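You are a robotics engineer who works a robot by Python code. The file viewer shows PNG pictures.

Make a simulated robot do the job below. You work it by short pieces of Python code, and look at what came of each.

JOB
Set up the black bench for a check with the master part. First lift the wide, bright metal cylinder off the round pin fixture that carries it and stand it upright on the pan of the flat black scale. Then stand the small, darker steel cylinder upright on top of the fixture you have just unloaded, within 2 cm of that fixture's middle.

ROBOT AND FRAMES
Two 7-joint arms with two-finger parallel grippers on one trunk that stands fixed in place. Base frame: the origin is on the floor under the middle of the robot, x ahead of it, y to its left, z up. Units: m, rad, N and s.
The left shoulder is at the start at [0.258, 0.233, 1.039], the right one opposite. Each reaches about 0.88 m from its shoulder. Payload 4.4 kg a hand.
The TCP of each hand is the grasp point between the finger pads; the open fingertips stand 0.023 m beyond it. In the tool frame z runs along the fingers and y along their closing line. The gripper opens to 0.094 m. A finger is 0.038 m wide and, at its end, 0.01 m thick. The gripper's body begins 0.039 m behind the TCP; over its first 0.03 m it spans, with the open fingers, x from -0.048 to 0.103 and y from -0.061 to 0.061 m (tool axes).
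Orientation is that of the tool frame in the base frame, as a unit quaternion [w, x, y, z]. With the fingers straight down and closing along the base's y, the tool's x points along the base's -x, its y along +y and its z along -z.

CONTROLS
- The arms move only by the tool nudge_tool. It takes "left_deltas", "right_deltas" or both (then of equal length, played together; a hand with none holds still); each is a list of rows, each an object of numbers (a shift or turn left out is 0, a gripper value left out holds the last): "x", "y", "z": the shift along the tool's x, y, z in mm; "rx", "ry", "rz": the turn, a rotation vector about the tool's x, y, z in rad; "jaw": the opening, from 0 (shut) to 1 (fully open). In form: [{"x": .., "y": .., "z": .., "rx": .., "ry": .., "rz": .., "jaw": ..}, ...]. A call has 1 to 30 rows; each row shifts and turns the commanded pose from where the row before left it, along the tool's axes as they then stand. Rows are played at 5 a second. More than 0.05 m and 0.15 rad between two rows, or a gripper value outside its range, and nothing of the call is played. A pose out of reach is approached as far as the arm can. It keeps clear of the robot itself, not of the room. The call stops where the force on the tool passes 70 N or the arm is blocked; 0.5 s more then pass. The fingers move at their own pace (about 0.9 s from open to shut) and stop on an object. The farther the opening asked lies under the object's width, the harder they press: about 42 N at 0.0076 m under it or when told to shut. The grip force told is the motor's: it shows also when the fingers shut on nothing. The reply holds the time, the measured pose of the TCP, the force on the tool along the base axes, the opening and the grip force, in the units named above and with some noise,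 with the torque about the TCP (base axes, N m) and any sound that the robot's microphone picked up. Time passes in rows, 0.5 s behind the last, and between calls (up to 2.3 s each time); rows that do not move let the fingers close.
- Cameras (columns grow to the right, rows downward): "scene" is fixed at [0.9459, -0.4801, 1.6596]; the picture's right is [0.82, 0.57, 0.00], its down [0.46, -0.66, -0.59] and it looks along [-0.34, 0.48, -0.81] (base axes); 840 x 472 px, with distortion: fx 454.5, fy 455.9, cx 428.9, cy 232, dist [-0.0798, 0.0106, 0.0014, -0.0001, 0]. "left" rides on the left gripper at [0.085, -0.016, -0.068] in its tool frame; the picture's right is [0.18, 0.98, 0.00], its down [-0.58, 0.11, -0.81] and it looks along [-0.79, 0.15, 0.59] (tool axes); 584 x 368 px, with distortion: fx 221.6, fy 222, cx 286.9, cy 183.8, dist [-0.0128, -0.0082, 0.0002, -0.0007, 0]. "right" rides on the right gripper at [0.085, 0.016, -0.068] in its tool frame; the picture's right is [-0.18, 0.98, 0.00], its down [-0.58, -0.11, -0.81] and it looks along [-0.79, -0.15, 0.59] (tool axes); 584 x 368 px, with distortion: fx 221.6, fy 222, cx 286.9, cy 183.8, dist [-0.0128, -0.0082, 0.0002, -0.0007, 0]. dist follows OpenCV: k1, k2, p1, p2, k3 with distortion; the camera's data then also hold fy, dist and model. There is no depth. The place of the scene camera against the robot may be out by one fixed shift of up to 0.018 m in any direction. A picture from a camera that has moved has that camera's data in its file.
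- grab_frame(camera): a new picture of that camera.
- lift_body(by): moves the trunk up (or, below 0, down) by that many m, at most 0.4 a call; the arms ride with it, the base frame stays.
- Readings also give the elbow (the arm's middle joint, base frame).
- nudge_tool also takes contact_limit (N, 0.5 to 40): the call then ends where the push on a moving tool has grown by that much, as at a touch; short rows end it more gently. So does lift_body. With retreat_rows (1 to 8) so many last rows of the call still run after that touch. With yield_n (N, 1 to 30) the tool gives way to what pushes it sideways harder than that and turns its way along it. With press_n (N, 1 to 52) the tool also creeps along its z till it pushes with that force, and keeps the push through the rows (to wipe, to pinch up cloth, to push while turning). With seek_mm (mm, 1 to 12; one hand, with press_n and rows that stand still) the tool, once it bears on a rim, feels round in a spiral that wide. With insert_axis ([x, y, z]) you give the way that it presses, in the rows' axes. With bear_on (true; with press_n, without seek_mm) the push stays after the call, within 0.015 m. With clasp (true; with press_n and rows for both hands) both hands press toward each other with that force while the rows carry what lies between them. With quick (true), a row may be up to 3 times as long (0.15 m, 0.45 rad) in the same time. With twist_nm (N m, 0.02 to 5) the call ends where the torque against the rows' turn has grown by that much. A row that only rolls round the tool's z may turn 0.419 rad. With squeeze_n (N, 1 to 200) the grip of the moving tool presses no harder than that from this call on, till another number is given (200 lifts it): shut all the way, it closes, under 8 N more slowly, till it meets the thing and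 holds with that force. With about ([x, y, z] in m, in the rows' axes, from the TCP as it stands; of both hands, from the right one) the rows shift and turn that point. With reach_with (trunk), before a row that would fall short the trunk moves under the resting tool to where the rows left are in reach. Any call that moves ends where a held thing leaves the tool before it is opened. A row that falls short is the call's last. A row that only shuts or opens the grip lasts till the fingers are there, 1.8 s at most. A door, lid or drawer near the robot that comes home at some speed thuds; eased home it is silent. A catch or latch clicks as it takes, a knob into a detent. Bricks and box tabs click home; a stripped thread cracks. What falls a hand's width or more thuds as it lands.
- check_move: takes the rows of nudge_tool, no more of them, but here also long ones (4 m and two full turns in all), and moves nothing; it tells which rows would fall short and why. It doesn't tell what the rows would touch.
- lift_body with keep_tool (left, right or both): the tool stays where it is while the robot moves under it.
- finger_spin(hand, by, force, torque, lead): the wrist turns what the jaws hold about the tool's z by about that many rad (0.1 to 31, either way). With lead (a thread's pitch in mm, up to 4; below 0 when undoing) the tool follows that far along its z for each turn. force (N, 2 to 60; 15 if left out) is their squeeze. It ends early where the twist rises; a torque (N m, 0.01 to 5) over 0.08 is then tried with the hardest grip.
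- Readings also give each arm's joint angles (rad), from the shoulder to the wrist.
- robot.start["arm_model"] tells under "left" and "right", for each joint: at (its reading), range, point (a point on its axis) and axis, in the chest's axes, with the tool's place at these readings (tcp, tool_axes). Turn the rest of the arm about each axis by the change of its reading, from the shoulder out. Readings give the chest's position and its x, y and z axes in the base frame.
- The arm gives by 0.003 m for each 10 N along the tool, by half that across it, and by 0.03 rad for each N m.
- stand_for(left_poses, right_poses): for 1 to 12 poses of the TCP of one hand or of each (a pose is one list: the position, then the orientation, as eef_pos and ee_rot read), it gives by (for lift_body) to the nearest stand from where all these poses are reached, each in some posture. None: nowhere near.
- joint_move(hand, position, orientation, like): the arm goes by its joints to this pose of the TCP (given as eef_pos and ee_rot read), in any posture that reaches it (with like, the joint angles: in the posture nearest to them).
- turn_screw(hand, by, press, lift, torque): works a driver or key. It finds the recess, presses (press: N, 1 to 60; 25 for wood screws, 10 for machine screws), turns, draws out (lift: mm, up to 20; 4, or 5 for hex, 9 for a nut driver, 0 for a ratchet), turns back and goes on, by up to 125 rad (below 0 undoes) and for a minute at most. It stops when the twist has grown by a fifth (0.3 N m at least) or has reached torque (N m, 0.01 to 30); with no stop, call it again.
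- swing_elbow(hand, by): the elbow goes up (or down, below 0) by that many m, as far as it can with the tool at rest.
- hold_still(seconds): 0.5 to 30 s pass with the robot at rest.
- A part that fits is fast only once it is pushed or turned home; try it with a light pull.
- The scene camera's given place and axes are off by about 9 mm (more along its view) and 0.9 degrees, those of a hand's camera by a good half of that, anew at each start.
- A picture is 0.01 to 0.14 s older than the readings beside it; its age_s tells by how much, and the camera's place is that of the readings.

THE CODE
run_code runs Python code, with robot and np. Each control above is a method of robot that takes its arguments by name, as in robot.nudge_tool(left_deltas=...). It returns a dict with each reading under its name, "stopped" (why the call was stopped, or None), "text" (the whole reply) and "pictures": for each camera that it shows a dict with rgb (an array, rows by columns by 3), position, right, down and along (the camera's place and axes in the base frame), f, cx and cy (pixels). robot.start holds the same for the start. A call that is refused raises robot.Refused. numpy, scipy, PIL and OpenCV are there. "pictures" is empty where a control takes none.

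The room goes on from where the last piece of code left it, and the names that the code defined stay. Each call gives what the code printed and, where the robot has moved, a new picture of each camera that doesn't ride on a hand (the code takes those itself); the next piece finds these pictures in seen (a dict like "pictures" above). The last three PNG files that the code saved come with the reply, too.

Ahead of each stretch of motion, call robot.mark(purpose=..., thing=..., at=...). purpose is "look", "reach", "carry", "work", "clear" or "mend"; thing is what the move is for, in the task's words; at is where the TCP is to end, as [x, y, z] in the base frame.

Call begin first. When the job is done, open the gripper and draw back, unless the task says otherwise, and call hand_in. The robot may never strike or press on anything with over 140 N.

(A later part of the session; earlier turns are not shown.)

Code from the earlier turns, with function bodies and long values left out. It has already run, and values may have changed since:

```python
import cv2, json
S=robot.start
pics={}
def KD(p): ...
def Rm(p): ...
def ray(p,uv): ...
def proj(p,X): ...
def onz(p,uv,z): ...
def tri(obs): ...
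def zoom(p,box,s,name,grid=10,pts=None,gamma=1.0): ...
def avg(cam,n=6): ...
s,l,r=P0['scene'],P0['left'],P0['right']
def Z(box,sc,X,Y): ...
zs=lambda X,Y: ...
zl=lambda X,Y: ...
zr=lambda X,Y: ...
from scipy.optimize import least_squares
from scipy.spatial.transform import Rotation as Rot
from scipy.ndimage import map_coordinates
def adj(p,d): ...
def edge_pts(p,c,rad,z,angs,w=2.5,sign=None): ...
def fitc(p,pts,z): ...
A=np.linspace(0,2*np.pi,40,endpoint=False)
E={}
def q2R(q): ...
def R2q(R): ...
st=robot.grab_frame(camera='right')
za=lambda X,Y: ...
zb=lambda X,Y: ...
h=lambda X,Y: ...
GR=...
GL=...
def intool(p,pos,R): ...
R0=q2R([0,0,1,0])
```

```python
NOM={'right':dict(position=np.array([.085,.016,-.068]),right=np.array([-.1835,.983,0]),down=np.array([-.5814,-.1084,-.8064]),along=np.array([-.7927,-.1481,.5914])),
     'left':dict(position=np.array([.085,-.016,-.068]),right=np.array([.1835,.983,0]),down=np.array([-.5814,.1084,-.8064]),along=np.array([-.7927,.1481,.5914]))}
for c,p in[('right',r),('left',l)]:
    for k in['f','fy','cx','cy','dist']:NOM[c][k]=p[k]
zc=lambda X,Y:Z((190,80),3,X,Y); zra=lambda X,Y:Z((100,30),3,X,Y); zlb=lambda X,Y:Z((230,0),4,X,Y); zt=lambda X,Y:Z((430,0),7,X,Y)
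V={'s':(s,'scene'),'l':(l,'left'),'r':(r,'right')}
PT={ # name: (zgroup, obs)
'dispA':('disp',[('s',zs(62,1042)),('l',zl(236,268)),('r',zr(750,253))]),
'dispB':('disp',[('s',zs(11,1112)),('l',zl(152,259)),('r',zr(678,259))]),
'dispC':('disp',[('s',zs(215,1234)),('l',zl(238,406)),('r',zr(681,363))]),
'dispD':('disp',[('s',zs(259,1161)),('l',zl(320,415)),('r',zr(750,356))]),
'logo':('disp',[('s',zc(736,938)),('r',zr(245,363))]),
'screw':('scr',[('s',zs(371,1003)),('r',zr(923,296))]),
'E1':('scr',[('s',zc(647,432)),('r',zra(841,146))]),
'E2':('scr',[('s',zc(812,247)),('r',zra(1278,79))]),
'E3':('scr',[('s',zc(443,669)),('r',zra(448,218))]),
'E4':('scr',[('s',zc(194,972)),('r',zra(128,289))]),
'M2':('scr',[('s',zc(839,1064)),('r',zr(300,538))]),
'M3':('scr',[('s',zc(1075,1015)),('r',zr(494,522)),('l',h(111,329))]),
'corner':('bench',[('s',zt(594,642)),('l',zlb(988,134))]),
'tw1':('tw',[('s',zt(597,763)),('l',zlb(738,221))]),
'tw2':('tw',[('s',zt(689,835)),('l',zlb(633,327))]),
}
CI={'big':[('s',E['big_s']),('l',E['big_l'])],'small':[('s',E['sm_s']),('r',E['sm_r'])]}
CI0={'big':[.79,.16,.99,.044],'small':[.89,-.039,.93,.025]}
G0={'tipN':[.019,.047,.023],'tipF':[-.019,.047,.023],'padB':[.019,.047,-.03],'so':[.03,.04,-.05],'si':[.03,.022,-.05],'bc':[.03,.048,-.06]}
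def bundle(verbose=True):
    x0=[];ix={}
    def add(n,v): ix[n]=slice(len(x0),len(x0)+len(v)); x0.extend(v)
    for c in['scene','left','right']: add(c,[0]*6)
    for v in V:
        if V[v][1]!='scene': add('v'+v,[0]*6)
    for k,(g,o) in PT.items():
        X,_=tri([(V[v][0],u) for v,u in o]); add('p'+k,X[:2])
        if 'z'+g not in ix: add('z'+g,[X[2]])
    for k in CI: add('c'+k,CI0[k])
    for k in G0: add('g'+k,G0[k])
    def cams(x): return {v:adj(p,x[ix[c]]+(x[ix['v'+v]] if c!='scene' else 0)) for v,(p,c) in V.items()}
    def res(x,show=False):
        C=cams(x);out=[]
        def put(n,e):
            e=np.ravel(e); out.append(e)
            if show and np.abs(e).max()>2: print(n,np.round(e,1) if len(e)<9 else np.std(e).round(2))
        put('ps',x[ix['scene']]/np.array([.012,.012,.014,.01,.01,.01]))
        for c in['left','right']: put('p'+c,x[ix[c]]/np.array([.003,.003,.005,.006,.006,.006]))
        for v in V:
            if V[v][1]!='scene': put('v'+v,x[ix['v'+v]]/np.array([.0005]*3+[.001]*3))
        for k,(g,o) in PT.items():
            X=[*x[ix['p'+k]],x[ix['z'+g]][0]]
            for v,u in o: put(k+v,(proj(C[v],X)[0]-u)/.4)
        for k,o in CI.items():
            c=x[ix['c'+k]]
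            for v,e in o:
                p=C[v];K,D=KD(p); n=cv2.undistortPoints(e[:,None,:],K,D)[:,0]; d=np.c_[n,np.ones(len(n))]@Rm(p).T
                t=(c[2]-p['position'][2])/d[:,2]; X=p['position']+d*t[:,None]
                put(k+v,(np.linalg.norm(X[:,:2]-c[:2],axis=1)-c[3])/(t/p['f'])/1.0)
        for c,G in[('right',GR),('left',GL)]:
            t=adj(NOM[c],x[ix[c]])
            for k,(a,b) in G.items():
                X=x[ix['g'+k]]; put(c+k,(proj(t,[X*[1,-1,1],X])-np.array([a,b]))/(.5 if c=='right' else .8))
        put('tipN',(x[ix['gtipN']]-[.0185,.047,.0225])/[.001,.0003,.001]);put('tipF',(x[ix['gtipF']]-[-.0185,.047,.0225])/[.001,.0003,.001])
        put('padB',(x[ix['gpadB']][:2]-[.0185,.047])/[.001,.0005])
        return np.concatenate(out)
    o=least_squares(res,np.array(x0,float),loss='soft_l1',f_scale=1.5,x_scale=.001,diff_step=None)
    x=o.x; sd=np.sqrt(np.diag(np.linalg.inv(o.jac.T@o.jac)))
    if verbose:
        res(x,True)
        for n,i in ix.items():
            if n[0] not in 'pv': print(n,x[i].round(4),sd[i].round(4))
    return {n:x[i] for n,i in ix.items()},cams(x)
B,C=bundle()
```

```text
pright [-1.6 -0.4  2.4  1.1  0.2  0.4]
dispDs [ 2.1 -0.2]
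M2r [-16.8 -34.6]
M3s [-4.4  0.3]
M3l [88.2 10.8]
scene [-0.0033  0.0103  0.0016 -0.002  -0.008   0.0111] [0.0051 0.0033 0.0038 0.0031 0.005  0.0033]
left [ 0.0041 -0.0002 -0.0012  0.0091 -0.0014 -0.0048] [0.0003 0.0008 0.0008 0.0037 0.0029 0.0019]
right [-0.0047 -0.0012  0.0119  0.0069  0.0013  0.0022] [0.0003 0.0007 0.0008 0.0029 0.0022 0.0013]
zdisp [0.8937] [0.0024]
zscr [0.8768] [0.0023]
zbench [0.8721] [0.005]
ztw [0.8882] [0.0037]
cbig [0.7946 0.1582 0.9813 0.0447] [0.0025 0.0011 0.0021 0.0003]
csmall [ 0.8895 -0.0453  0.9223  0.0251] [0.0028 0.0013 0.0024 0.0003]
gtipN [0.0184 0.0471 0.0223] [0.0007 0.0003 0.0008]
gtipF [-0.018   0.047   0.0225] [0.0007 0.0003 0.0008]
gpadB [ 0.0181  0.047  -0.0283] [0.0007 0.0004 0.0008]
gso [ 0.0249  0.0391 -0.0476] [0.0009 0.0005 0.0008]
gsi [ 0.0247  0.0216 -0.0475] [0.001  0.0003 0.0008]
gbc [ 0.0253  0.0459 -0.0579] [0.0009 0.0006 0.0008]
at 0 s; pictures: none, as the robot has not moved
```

```python
del PT['M2'],PT['M3']
B,C=bundle()
zs_=B['zscr'][0]
for v,u in [('s',zc(839,1064)),('s',zc(1075,1015)),('s',zc(1106,461)),('s',(521,469)),('r',zr(300,538)),('r',zr(494,522)),('l',h(111,329)),('l',h(186,338))]:
    print(v,onz(C[v],u,zs_).round(4))
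zd=B['zdisp'][0]
for u in [zc(800,603),zc(1036,745),zc(845,1056),zc(598,880),zc(820,650)]: print('scale',onz(C['s'],u,zd).round(4))
for k in['dispA','dispB','dispC','logo','tw1','tw2']:print(k,B['p'+k].round(4))
print('f2',fitc(C['s'],E['f2_s'],B['csmall'][2]))
def circ(c,rad,z,n=48): a=np.linspace(0,2*np.pi,n,endpoint=False); return np.c_[c[0]+rad*np.cos(a),c[1]+rad*np.sin(a),np.full(n,z)]
cb=B['cbig'];cs=B['csmall']
W=np.vstack([circ(cb,cb[3],cb[2]),circ(cb,cb[3],cb[2]-.05),circ(cb,cb[3],cb[2]-.06),circ(cb,cb[3],cb[2]-.11),circ(cs,cs[3],cs[2]),circ(cs,cs[3],cs[2]-.05)])
zoom(s,(470,150,600,330),7,'a.png',pts=proj(C['s'],W),gamma=.7)
zoom(l,(190,95,280,200),9,'b.png',pts=proj(C['l'],W),gamma=.7)
def Rdown(yaw): return Rot.from_euler('z',yaw).as_matrix()@R0
for yaw in [0,.3,.6]:
    q=R2q(Rdown(yaw))
    print(yaw,robot.stand_for(right_poses=[[.79,.158,1.05,*q],[.79,.158,.95,*q],[.8,-.22,.93,*q],[.89,-.045,.91,*q],[.89,-.045,1.0,*q]])['text'])
```

```text
pright [-1.7 -0.4  2.4  0.9  0.6  0.3]
scene [-0.0099  0.0074  0.0047 -0.0032 -0.0021  0.0063] [0.005  0.0033 0.0038 0.0032 0.0049 0.0033]
left [ 0.0046 -0.0003 -0.0012  0.0077 -0.0056 -0.0036] [0.0003 0.0008 0.0008 0.004  0.003  0.0019]
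right [-0.005  -0.0013  0.012   0.0052  0.0034  0.0015] [0.0003 0.0007 0.0008 0.0032 0.0022 0.0013]
zdisp [0.8965] [0.0024]
zscr [0.8788] [0.0023]
zbench [0.8782] [0.005]
ztw [0.893] [0.0037]
cbig [0.7917 0.1574 0.9843 0.0444] [0.0025 0.0011 0.0021 0.0003]
csmall [ 0.8867 -0.0447  0.925   0.025 ] [0.0028 0.0012 0.0025 0.0003]
gtipN [0.0184 0.0471 0.0222] [0.0007 0.0003 0.0008]
gtipF [-0.0181  0.047   0.0224] [0.0007 0.0003 0.0008]
gpadB [ 0.0181  0.047  -0.0284] [0.0007 0.0004 0.0008]
gso [ 0.0253  0.0389 -0.0477] [0.0009 0.0005 0.0008]
gsi [ 0.0253  0.0214 -0.0476] [0.001  0.0003 0.0008]
gbc [ 0.0256  0.0458 -0.0579] [0.0009 0.0006 0.0008]
s [ 0.8973 -0.3208  0.8788]
s [ 0.991  -0.2268  0.8788]
s [0.8424 0.1238 0.8788]
s [ 0.9915 -0.3197  0.8788]
r [ 0.9881 -0.3207  0.8788]
r [ 0.9899 -0.228   0.8788]
l [ 0.9872 -0.3173  0.8788]
l [ 0.9887 -0.2261  0.8788]
scale [ 0.7312 -0.1031  0.8965]
scale [ 0.9002 -0.1053  0.8965]
scale [ 0.8987 -0.3195  0.8965]
scale [ 0.7344 -0.318   0.8965]
scale [ 0.7596 -0.1242  0.8965]
dispA [ 0.7853 -0.1117]
dispB [ 0.7852 -0.1367]
dispC [ 0.847  -0.1375]
logo [ 0.8167 -0.3006]
tw1 [0.5807 0.4154]
tw2 [0.6274 0.3982]
f2 (array([0.79136754, 0.00257617, 0.04426343]), np.float64(0.0010709955514820455))
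0 by: 0.0
0.3 by: 0.0
0.6 by: 0.0
at 0 s; pictures: scene, a.png, b.png
```

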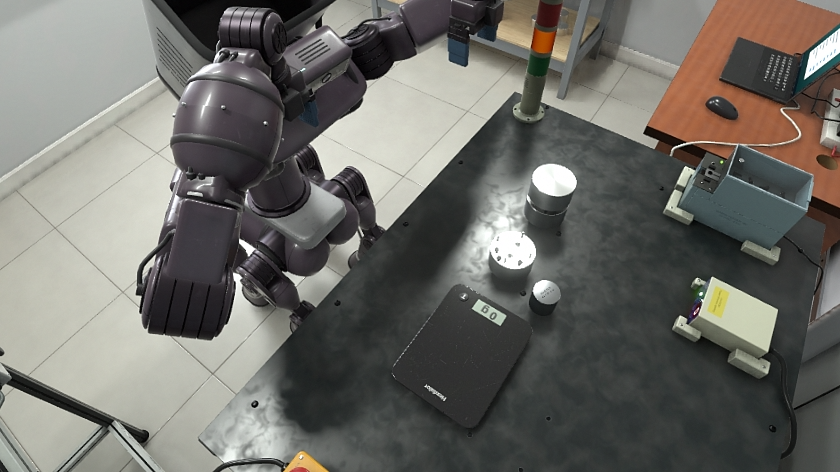

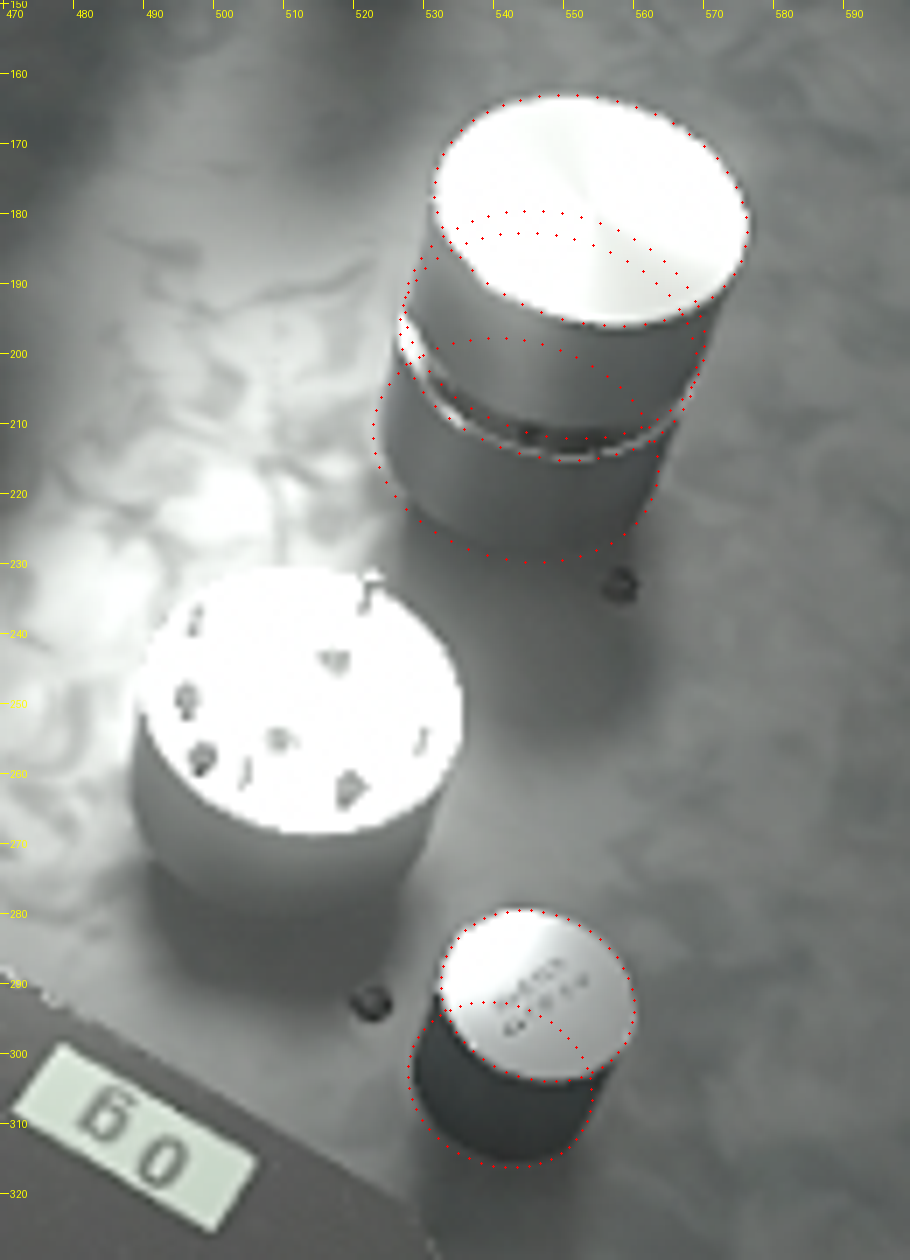

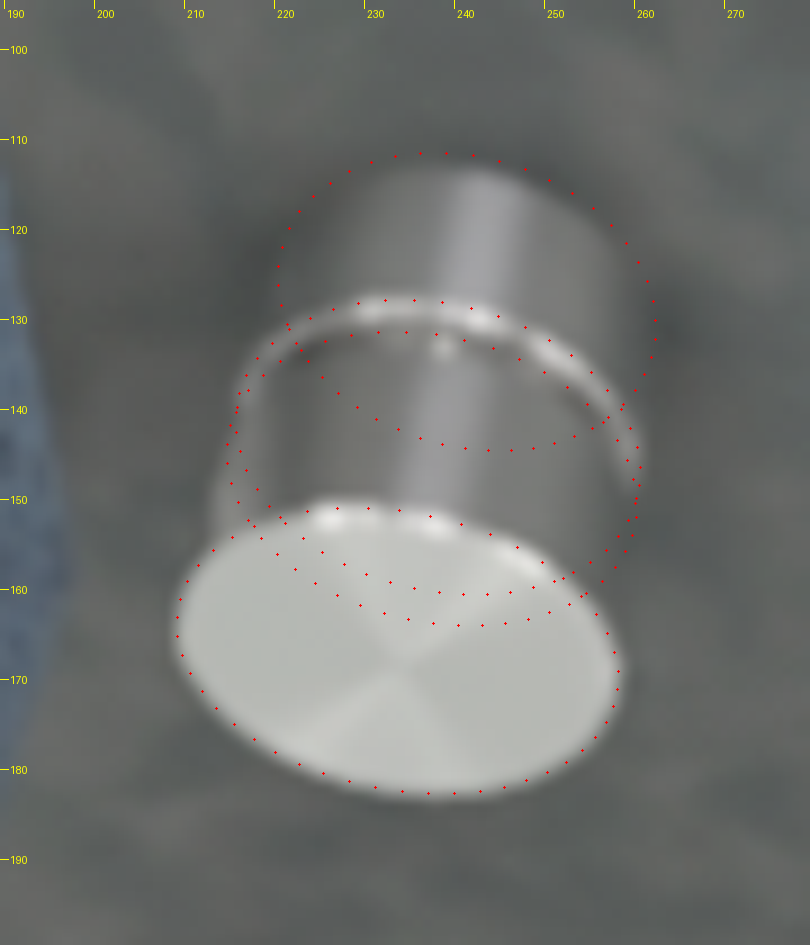

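```python
PT['M2']=('scr',[('r',zr(300,538)),('l',h(111,329))])
PT['M3']=('scr',[('s',zc(1075,1015)),('r',zr(494,522)),('l',zl(200,595))])
B,C=bundle(False); print(B['cbig'],B['csmall'],B['zdisp'])
from scipy.spatial.transform import Slerp
from math import comb
CMD={'p':np.array(S['right_eef_pos'],float),'R':q2R(S['right_ee_rot'])}
def bez(P,n=400):
    P=np.array(P,float);t=np.linspace(0,1,n)[:,None];m=len(P)-1
    return sum(comb(m,i)*t**i*(1-t)**(m-i)*P[i] for i in range(m+1))
def plan(curve,R1,n,jaw=None,ramp=.25,rot=(0,1),jawspan=(0,1)):
    L=np.r_[0,np.cumsum(np.linalg.norm(np.diff(curve,axis=0),axis=1))]
    t=(np.arange(n)+.5)/n; v=np.minimum(1,np.minimum(t,1-t)/ramp+.1); u=np.cumsum(v)/v.sum()
    ps=np.stack([np.interp(u*L[-1],L,curve[:,i]) for i in range(3)],1)
    sl=Slerp([0,1],Rot.from_matrix([CMD['R'],R1]))
    Rs=sl(np.clip((u-rot[0])/(rot[1]-rot[0]),0,1)).as_matrix()
    rows=[];p=CMD['p'];R=CMD['R']
    for i in range(n):
        d=R.T@(ps[i]-p)*1000; w=Rot.from_matrix(R.T@Rs[i]).as_rotvec()
        row=dict(zip(['x','y','z','rx','ry','rz'],map(float,[*d,*w])))
        if jaw is not None: row['jaw']=float(np.interp(u[i],jawspan,jaw))
        rows.append(row);p=ps[i];R=Rs[i]
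    print('max step',max(np.linalg.norm([q['x'],q['y'],q['z']]) for q in rows).round(1))
    return rows,p,R
def show(o):
    print('stopped',o['stopped']); print('\n'.join(x for x in o['text'].split('\n') if not x.startswith('left_') or 'pos' in x or 'left_force' in x or 'elbow' in x))
def go(pl,**kw):
    global last
    rows,p,R=pl
    o=robot.nudge_tool(right_deltas=rows,**kw); last=o
    if o['stopped'] is None: CMD['p']=p;CMD['R']=R
    else: CMD['p']=np.array(o['right_eef_pos']);CMD['R']=q2R(o['right_ee_rot'])
    show(o); return o
cb=B['cbig']
T1=np.array([cb[0],cb[1],1.03])
pl=plan(bez([CMD['p'],[.66,-.12,1.15],[.79,.12,1.13],T1]),Rdown(.45),17,rot=(0,.85))
print(robot.check_move(right_deltas=pl[0])['text'])
pl2=plan(bez([CMD['p'],[.66,-.12,1.15],[.79,.12,1.13],T1]),Rdown(.45),17,rot=(0,.85))
print(robot.check_move(right_deltas=pl2[0]+[{'z':35},{'z':35}])['text'])
```

```text
[0.791301   0.15695746 0.98530103 0.044396  ] [ 0.88609935 -0.0447256   0.92601546  0.02496498] [0.8976516]
max step 40.0
every row is in reach
max step 40.0
every row is in reach
at 0 s; pictures: scene
```

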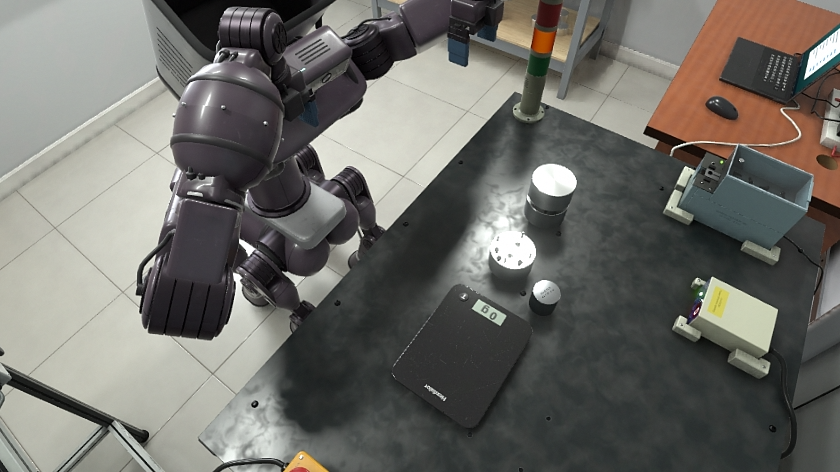

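```python
robot.mark(purpose='reach',thing='wide, bright metal cylinder',at=[float(cb[0]),float(cb[1]),0.966])
o=go(pl)
r1=avg('right'); o1=o
V['r1']=(r1,'right')
c1=adj(r1,B['right'])
zoom(r1,(0,0,584,368),2,'a.png',grid=20,gamma=.8,pts=proj(c1,circ(cb,cb[3],cb[2])))
l1=avg('left'); zoom(l1,(0,0,584,368),2,'b.png',grid=20,gamma=.8)
```

```text
stopped None
time: 3.9
left_eef_pos: [0.5538, 0.2109, 1.182]
left_force: [0.8, -1.0, -0.2]
left_elbow: [0.478, 0.5061, 1.1773]
right_eef_pos: [0.7929, 0.1592, 1.0275]
right_ee_rot: [-0.001, -0.222, 0.975, 0.0]
right_force: [0.3, 0.0, -0.7]
right_moment: [0.0, 0.01, -0.02]
right_finger_gap: 0.094
right_grasp_force: 0.0
right_joint angles: [2.567, 0.347, -1.297, 0.86, -1.443, 1.761, -2.503]
right_elbow: [0.6079, -0.1258, 1.1207]
right joints allow a turn about the tool's z of: [5.585, -0.349]
trunk travel left (down, up): [-0.041, 0.348]
chest position: [0.2082, 0.0011, 1.0312]
chest axes: [[0.7259, 0.0001, -0.6878], [0.0, 1.0, 0.0], [0.6878, 0.0, 0.7259]]
at 4 s; pictures: scene, a.png, b.png
```

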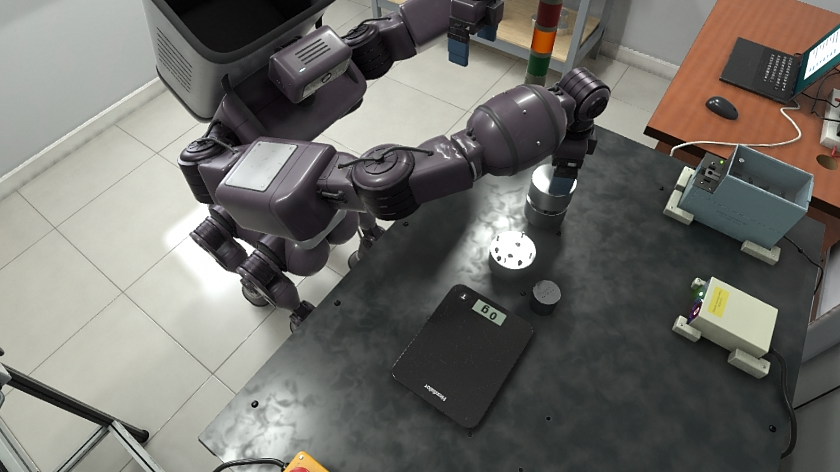

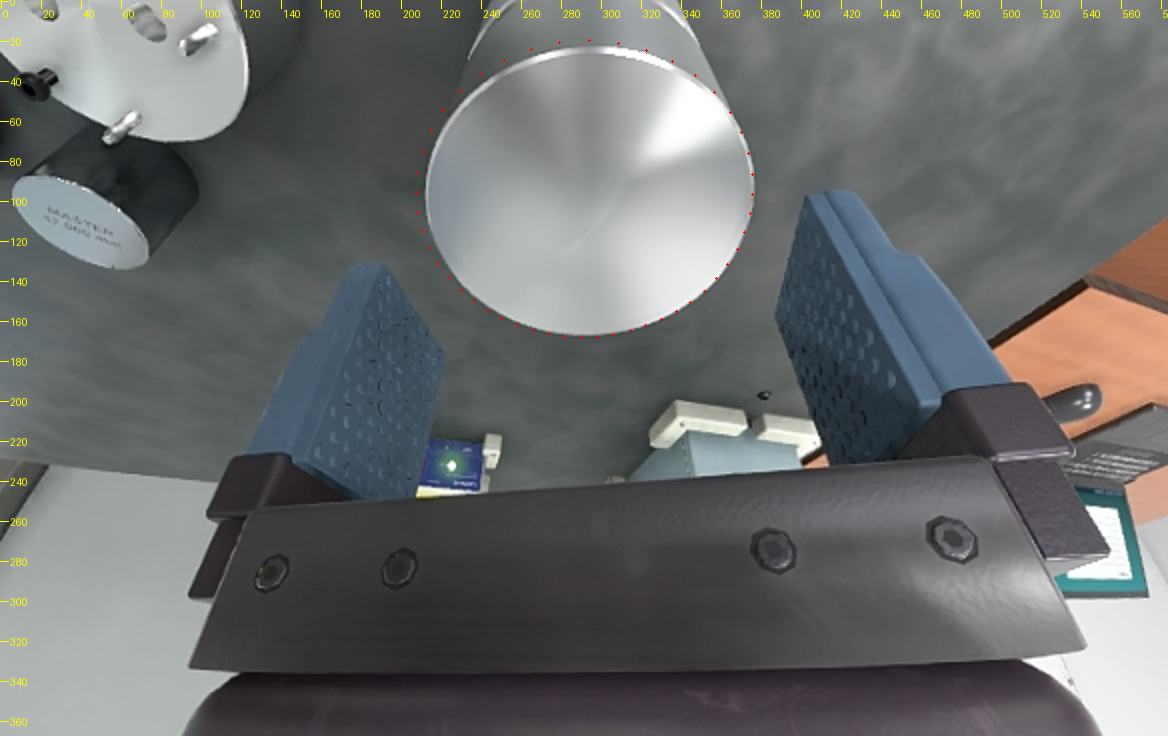

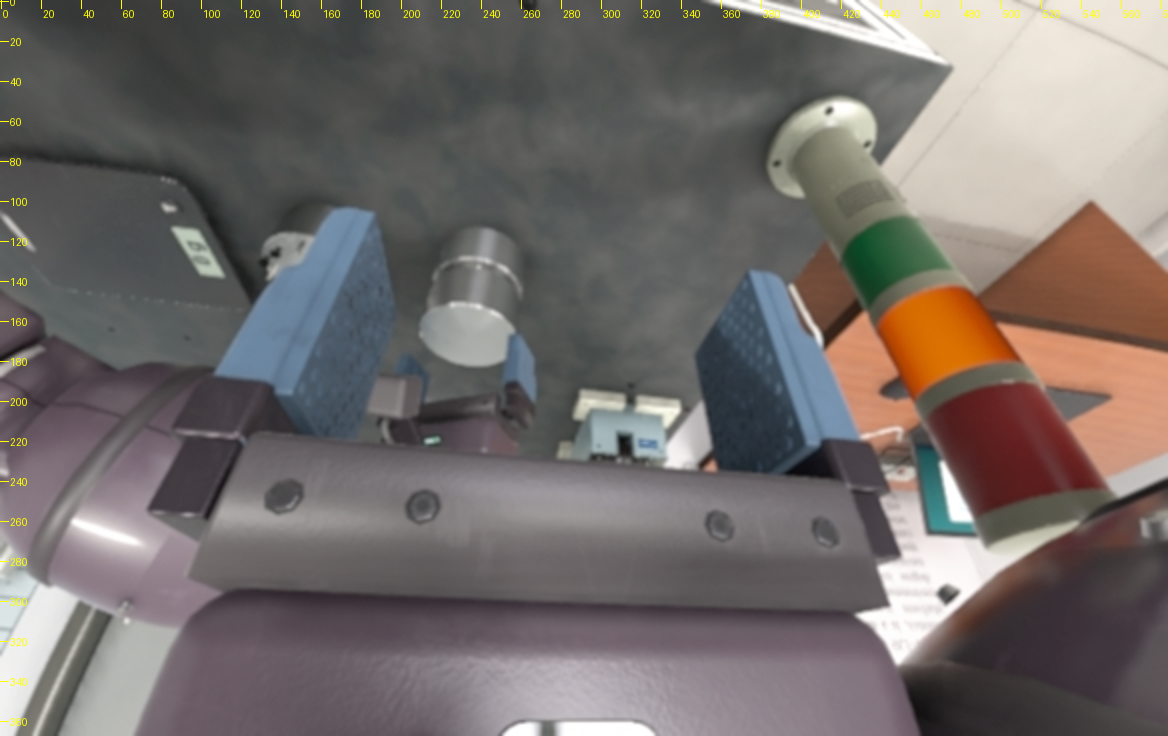

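```python
def tcp_of(p,c='right'):
    R=Rm(p)@np.linalg.inv(Rm(NOM[c])); U,_,Vt=np.linalg.svd(R);R=U@Vt
    return np.array(p['position'])-R@NOM[c]['position'],R
print('start',tcp_of(r)[0],tcp_of(pics['right'])[0],'now',tcp_of(r1)[0],CMD['p'], Rot.from_matrix(CMD['R'].T@tcp_of(r1)[1]).as_rotvec())
for i in range(3):
    q=robot.grab_frame(camera='right')['pictures']['right']; print(tcp_of(q)[0],q['age_s'])
c=cb[:2].copy();rad=.043
A2=np.linspace(0,2*np.pi,60,endpoint=False)
for w in(6,3,2):
    e=edge_pts(c1,c,rad,cb[2],A2,w=w,sign=-1); v,sd=fitc(c1,e,cb[2]);c=v[:2];rad=v[2];print(v,sd,len(e))
CI['big'].append(('r1',e))
cs=B['csmall'];c=onz(c1,h(80,222),cs[2]);rad=.0245
for w in(4,2):
    e2=edge_pts(c1,c,rad,cs[2],A,w=w,sign=-1); v,sd=fitc(c1,e2,cs[2]);c=v[:2];rad=v[2];print(v,sd,len(e2))
CI['small'].append(('r1',e2))
print(proj(C['s'],onz(c1,h(765,395),B['zscr'][0])))
B,C=bundle()
zoom(r1,(200,0,400,180),6,'a.png',pts=e)
zoom(r1,(0,0,160,150),7,'b.png',pts=e2,gamma=.7)
```

```text
start [ 0.42799875 -0.16440668  1.17080001] [ 0.42799875 -0.16440668  1.17080001] now [0.79303721 0.15929247 1.028058  ] [0.791301   0.15695746 1.03      ] [ 0.00039516 -0.00060785 -0.00040436]
[0.79303721 0.15929247 1.028058  ] 0.035
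[0.79303721 0.15929247 1.028058  ] 0.035
[0.79303721 0.15929247 1.028058  ] 0.035
[0.79097841 0.15822964 0.04340466] 0.00015911062163182345 60
[0.79097073 0.15820638 0.04338984] 0.00014089491428941043 60
[0.79096368 0.15820334 0.04339044] 0.00014395716319467598 60
[ 0.88561523 -0.04227238  0.02485142] 0.0002557606787501379 40
[ 0.88553579 -0.04229695  0.0247626 ] 0.00038474114887469455 40
[[660.68666881 187.89154238]]
pright [-1.7 -0.5  2.4  0.9  0.8  0.2]
smallr1 0.43
scene [-0.0092  0.0073  0.0047 -0.0036 -0.0024  0.0062] [0.0042 0.0028 0.002  0.0029 0.0044 0.0024]
left [ 0.0046 -0.0004 -0.0013  0.008  -0.0051 -0.0043] [0.0003 0.0007 0.0008 0.0022 0.002  0.0016]
right [-0.0052 -0.0014  0.0118  0.0053  0.0046  0.0012] [0.0002 0.0007 0.0008 0.0018 0.0016 0.001 ]
zdisp [0.896] [0.0012]
zscr [0.8778] [0.0013]
zbench [0.8766] [0.0034]
ztw [0.8918] [0.0022]
cbig [0.7922 0.1582 0.9835 0.0443] [0.0009 0.0006 0.0011 0.0002]
csmall [ 0.887  -0.0443  0.9247  0.025 ] [0.0011 0.0008 0.0011 0.0001]
gtipN [0.0186 0.0471 0.0222] [0.0007 0.0003 0.0008]
gtipF [-0.018   0.047   0.0225] [0.0007 0.0003 0.0008]
gpadB [ 0.0184  0.0469 -0.0284] [0.0007 0.0004 0.0008]
gso [ 0.0258  0.0387 -0.0478] [0.0009 0.0005 0.0008]
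gsi [ 0.0258  0.0212 -0.0478] [0.0009 0.0003 0.0008]
gbc [ 0.026   0.0456 -0.0579] [0.0008 0.0006 0.0008]
at 4 s; pictures: a.png, b.png
```

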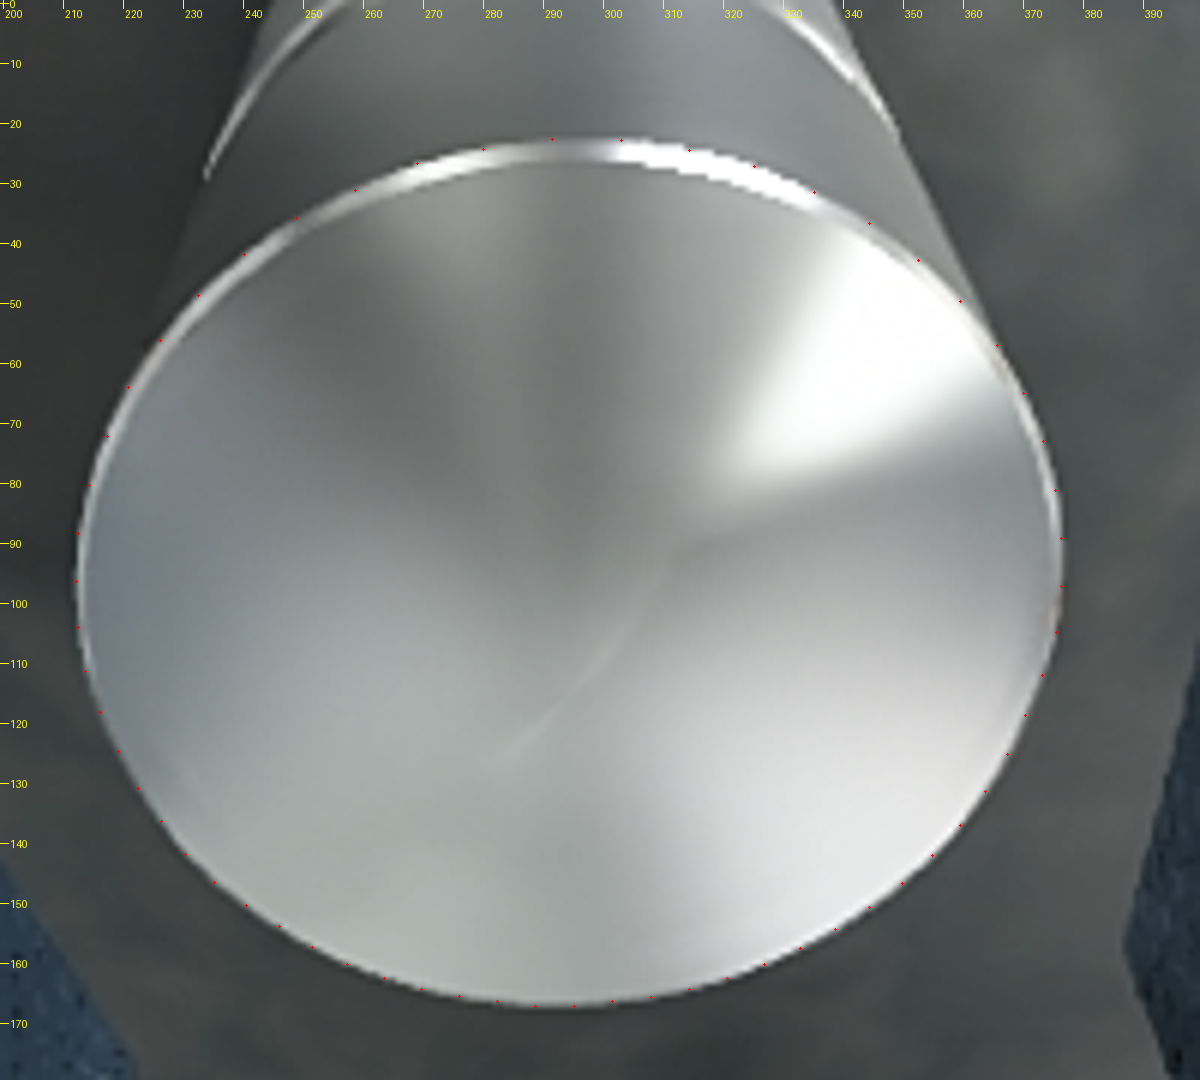

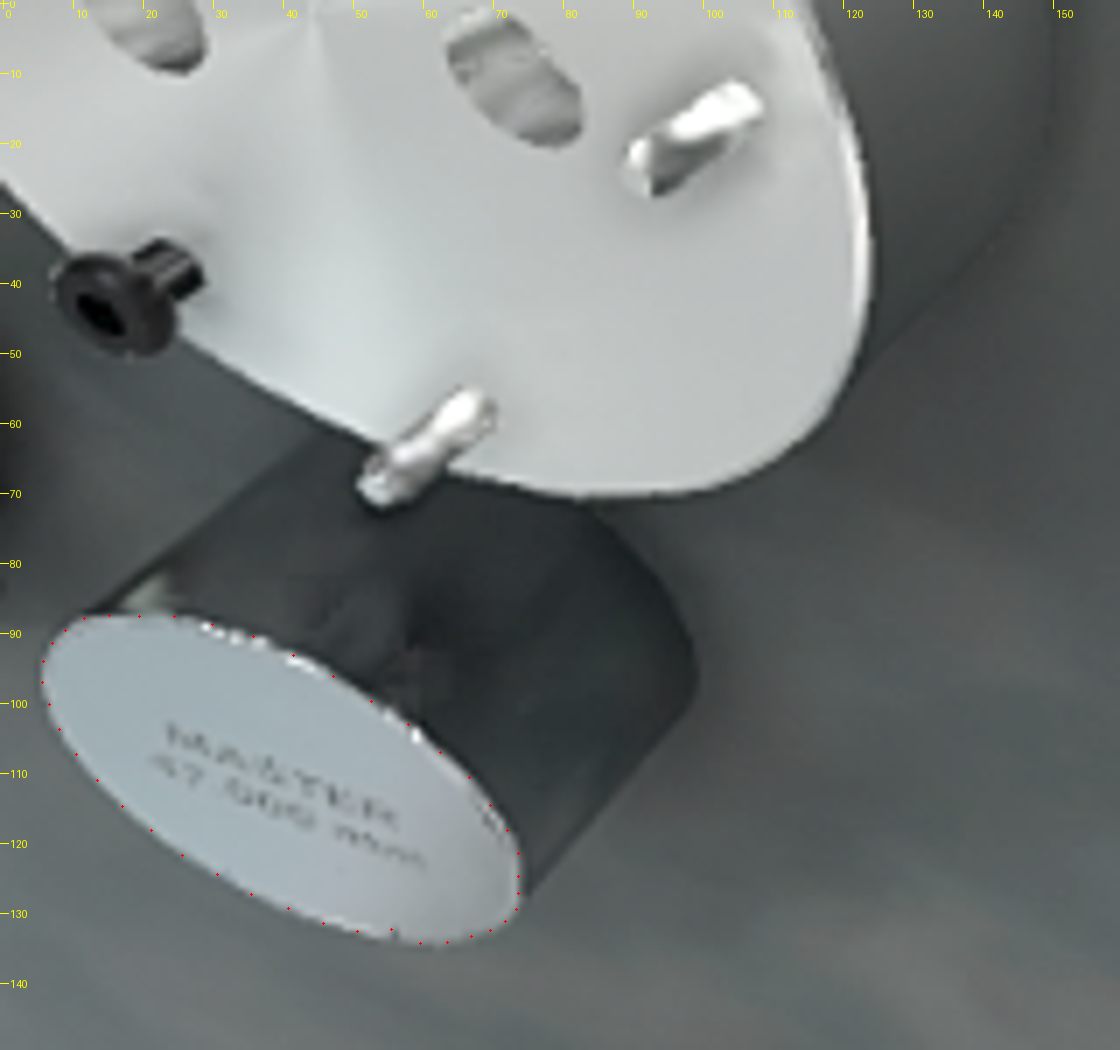

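```python
cb=B['cbig']
p1,R1=tcp_of(r1)
v,sd=fitc(adj(r1,B['right']),e,cb[2]); print(v, R1.T@(np.r_[v[:2],cb[2]]-p1))
CMD['p']=p1.copy()
G1=np.array([v[0],v[1],.965])
pl=plan(bez([CMD['p'],[*G1[:2],1.022],[*G1[:2],1.02],[*G1[:2],1.01],G1]),CMD['R'],8)
robot.mark(purpose='reach',thing='wide, bright metal cylinder',at=G1.tolist())
o=go(pl,contact_limit=8)
r2=avg('right',3); l2=avg('left',3)
zoom(r2,(0,0,584,368),2,'a.png',grid=20,gamma=.8,pts=proj(adj(r2,B['right']),circ(cb,cb[3],cb[2])))
zoom(l2,(180,95,290,215),8,'b.png',gamma=.7)
```

```text
[0.79202968 0.15852459 0.0441748 ] [ 0.00126844 -0.00023507  0.04460317]
max step 9.9
stopped None
time: 6.9
left_eef_pos: [0.554, 0.2109, 1.1818]
left_force: [-0.1, 0.1, -0.3]
left_elbow: [0.478, 0.5061, 1.1773]
right_eef_pos: [0.7903, 0.1572, 0.9664]
right_ee_rot: [-0.001, -0.222, 0.975, 0.0]
right_force: [0.0, 0.5, 0.0]
right_moment: [0.01, 0.0, 0.02]
right_finger_gap: 0.094
right_grasp_force: 0.0
right_joint angles: [2.477, 0.375, -1.323, 0.976, -1.48, 1.681, -2.447]
right_elbow: [0.6213, -0.1417, 1.0887]
right joints allow a turn about the tool's z of: [5.411, -0.524]
trunk travel left (down, up): [-0.041, 0.348]
chest position: [0.2083, 0.0011, 1.0311]
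chest axes: [[0.7257, 0.0, -0.688], [0.0, 1.0, 0.0], [0.688, 0.0, 0.7257]]
at 7 s; pictures: scene, a.png, b.png
```

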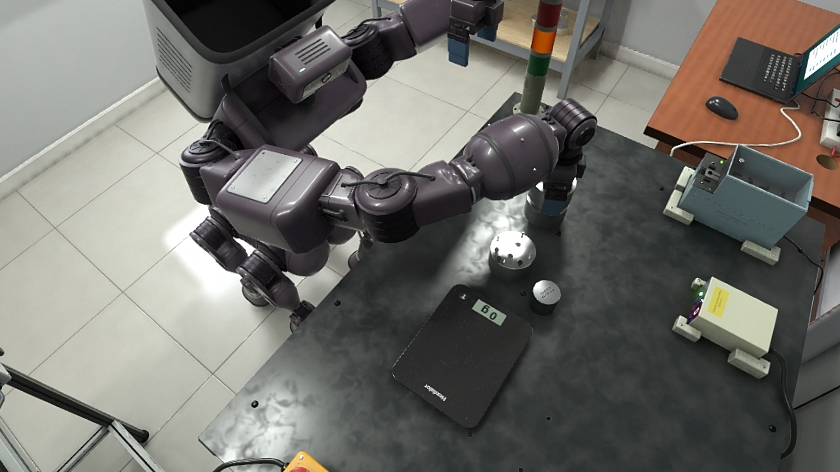

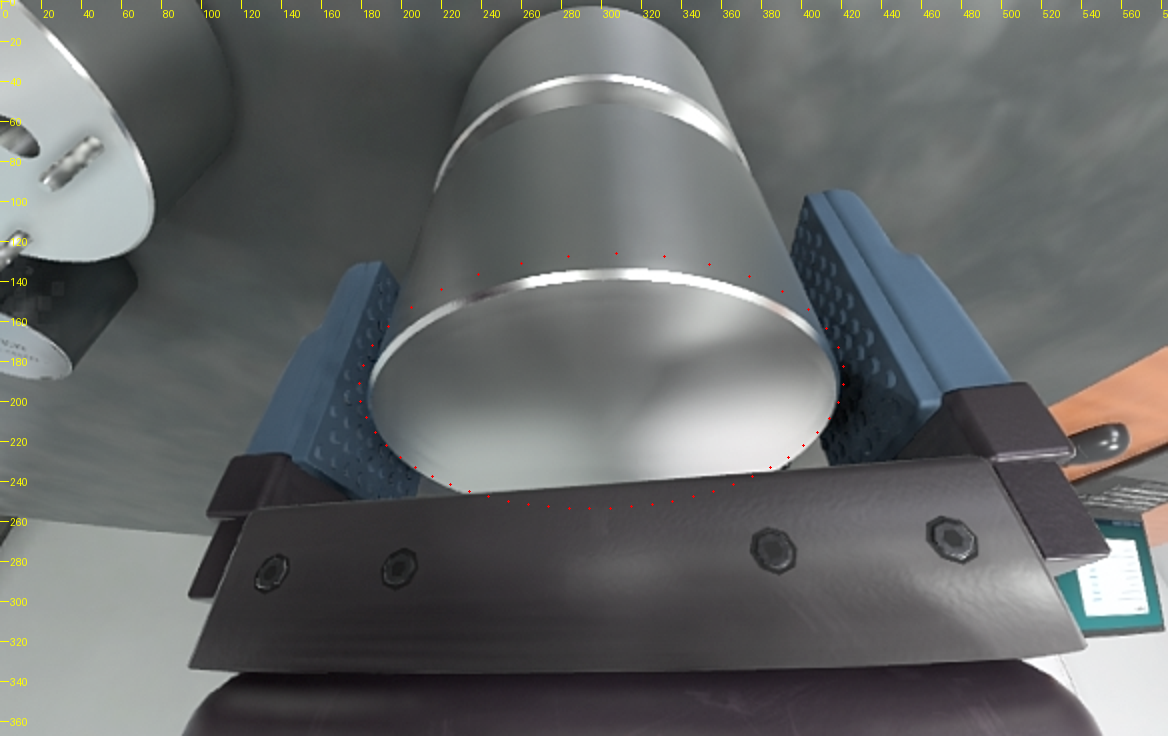

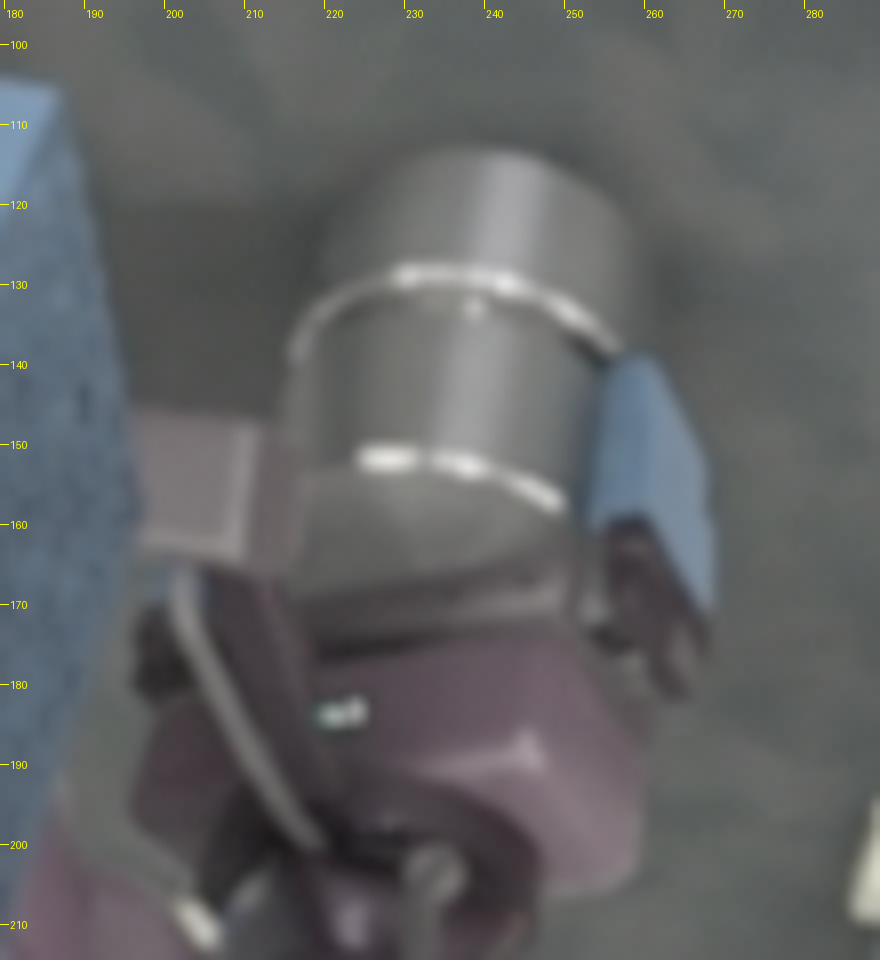

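```python
c2=adj(r2,B['right']); c1=adj(r1,B['right']); p2,R2=tcp_of(r2); print(p2)
pts=np.array([h(368,400),h(837,385),h(610,268),h(450,300),h(760,298),h(420,473),h(800,456)])
v,sd=fitc(c2,pts,.986)
ang=[a for a in A2 if proj(c2,[v[0]+v[2]*np.cos(a),v[1]+v[2]*np.sin(a),.986])[0,1]<225]
eb2=edge_pts(c2,v[:2],v[2],.986,ang,w=2,sign=-1)
for z in[.9835,.985,.986,.987,.988,.99]:
    print(z,fitc(c1,e,z)[0].round(4),fitc(c2,eb2,z)[0].round(4),fitc(C['l'],E['big_l'],z)[0].round(4))
zoom(r2,(195,0,405,150),6,'a.png',gamma=.8)
def zat(cam,uv,c,rad):
    o,d=ray(cam,uv); a=d[:2]@d[:2]; b=2*d[:2]@(o[:2]-c[:2]); cc=(o[:2]-c[:2])@(o[:2]-c[:2])-rad**2
    t=(-b-np.sqrt(b*b-4*a*cc))/2/a; return (o+t*d)[2]
v,_=fitc(c2,eb2,.986)
for u in[h(604,103),h(602,82),h(602,74),h(598,6)]: print(zat(c2,u,v,v[2]))
```

```text
[0.79162243 0.15808171 0.96576957]
0.9835 [0.792  0.1585 0.0442] [0.7942 0.1594 0.0442] [0.7924 0.158  0.0448]
0.985 [0.791  0.1582 0.0435] [0.7914 0.1584 0.0426] [0.7906 0.1582 0.0446]
0.986 [0.7903 0.1579 0.0431] [0.7896 0.1578 0.0416] [0.7894 0.1583 0.0444]
0.987 [0.7896 0.1577 0.0427] [0.7878 0.1571 0.0405] [0.7882 0.1585 0.0442]
0.988 [0.7889 0.1575 0.0423] [0.786  0.1565 0.0395] [0.7869 0.1586 0.0441]
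0.99 [0.7875 0.157  0.0414] [0.7824 0.1552 0.0374] [0.7845 0.1589 0.0437]
0.942662929803124
0.9337320771712381
0.9299791544251932
0.8868006932438719
at 7 s; pictures: a.png
```

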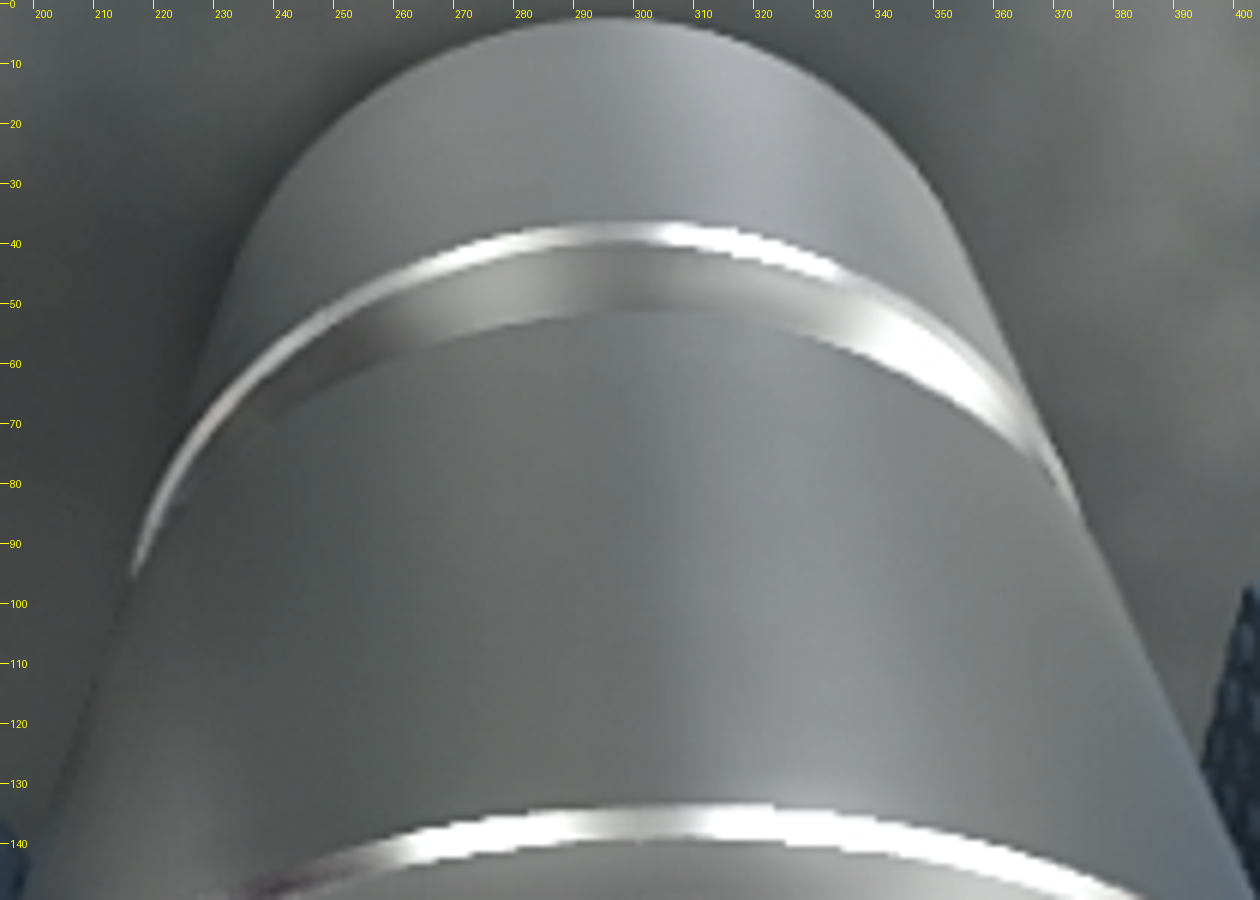

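```python
o=robot.nudge_tool(right_deltas=[{'jaw':0.0}]); show(o)
if 0.078<o['right_finger_gap']<0.091 and o['stopped'] is None:
    robot.mark(purpose='carry',thing='wide, bright metal cylinder',at=[.816,-.222,.925])
    pl=plan(bez([CMD['p'],CMD['p']+[0,0,.03]]),CMD['R'],4,ramp=.4)
    o=go(pl)
r3=avg('right',3)
zoom(r3,(0,0,584,368),2,'a.png',grid=20,gamma=.8)
```

```text
stopped None
time: 8.0
left_eef_pos: [0.5539, 0.211, 1.1819]
left_force: [0.2, 0.7, -0.4]
left_elbow: [0.478, 0.5061, 1.1773]
right_eef_pos: [0.7902, 0.1573, 0.9666]
right_ee_rot: [-0.001, -0.223, 0.975, 0.0]
right_force: [0.3, 0.2, -0.4]
right_mean force: [-0.05, -0.16, 0.04]
right_moment: [-0.02, -0.01, 0.01]
right_finger_gap: 0.0876
right_grasp_force: 42.5
right_joint angles: [2.477, 0.375, -1.323, 0.976, -1.48, 1.681, -2.449]
right_elbow: [0.6213, -0.1417, 1.0887]
right joints allow a turn about the tool's z of: [5.411, -0.524]
trunk travel left (down, up): [-0.041, 0.348]
chest position: [0.2082, 0.0011, 1.0312]
chest axes: [[0.7259, 0.0, -0.6878], [0.0, 1.0, 0.0], [0.6878, 0.0, 0.7259]]
max step 10.6
stopped None
time: 9.3
left_eef_pos: [0.5548, 0.2114, 1.1816]
left_force: [0.4, 0.0, 0.7]
left_elbow: [0.478, 0.5061, 1.1773]
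right_eef_pos: [0.7916, 0.1573, 0.9963]
right_ee_rot: [-0.001, -0.223, 0.975, 0.0]
right_force: [-0.2, -0.5, -7.6]
right_moment: [0.0, 0.0, 0.0]
right_finger_gap: 0.0876
right_grasp_force: 41.7
right_joint angles: [2.519, 0.368, -1.307, 0.935, -1.461, 1.721, -2.466]
right_elbow: [0.6156, -0.1359, 1.1058]
right joints allow a turn about the tool's z of: [5.585, -0.524]
trunk travel left (down, up): [-0.041, 0.348]
chest position: [0.2097, 0.0016, 1.0305]
chest axes: [[0.7252, -0.0001, -0.6886], [0.0, 1.0, -0.0001], [0.6886, 0.0001, 0.7252]]
at 9 s; pictures: scene, a.png
```

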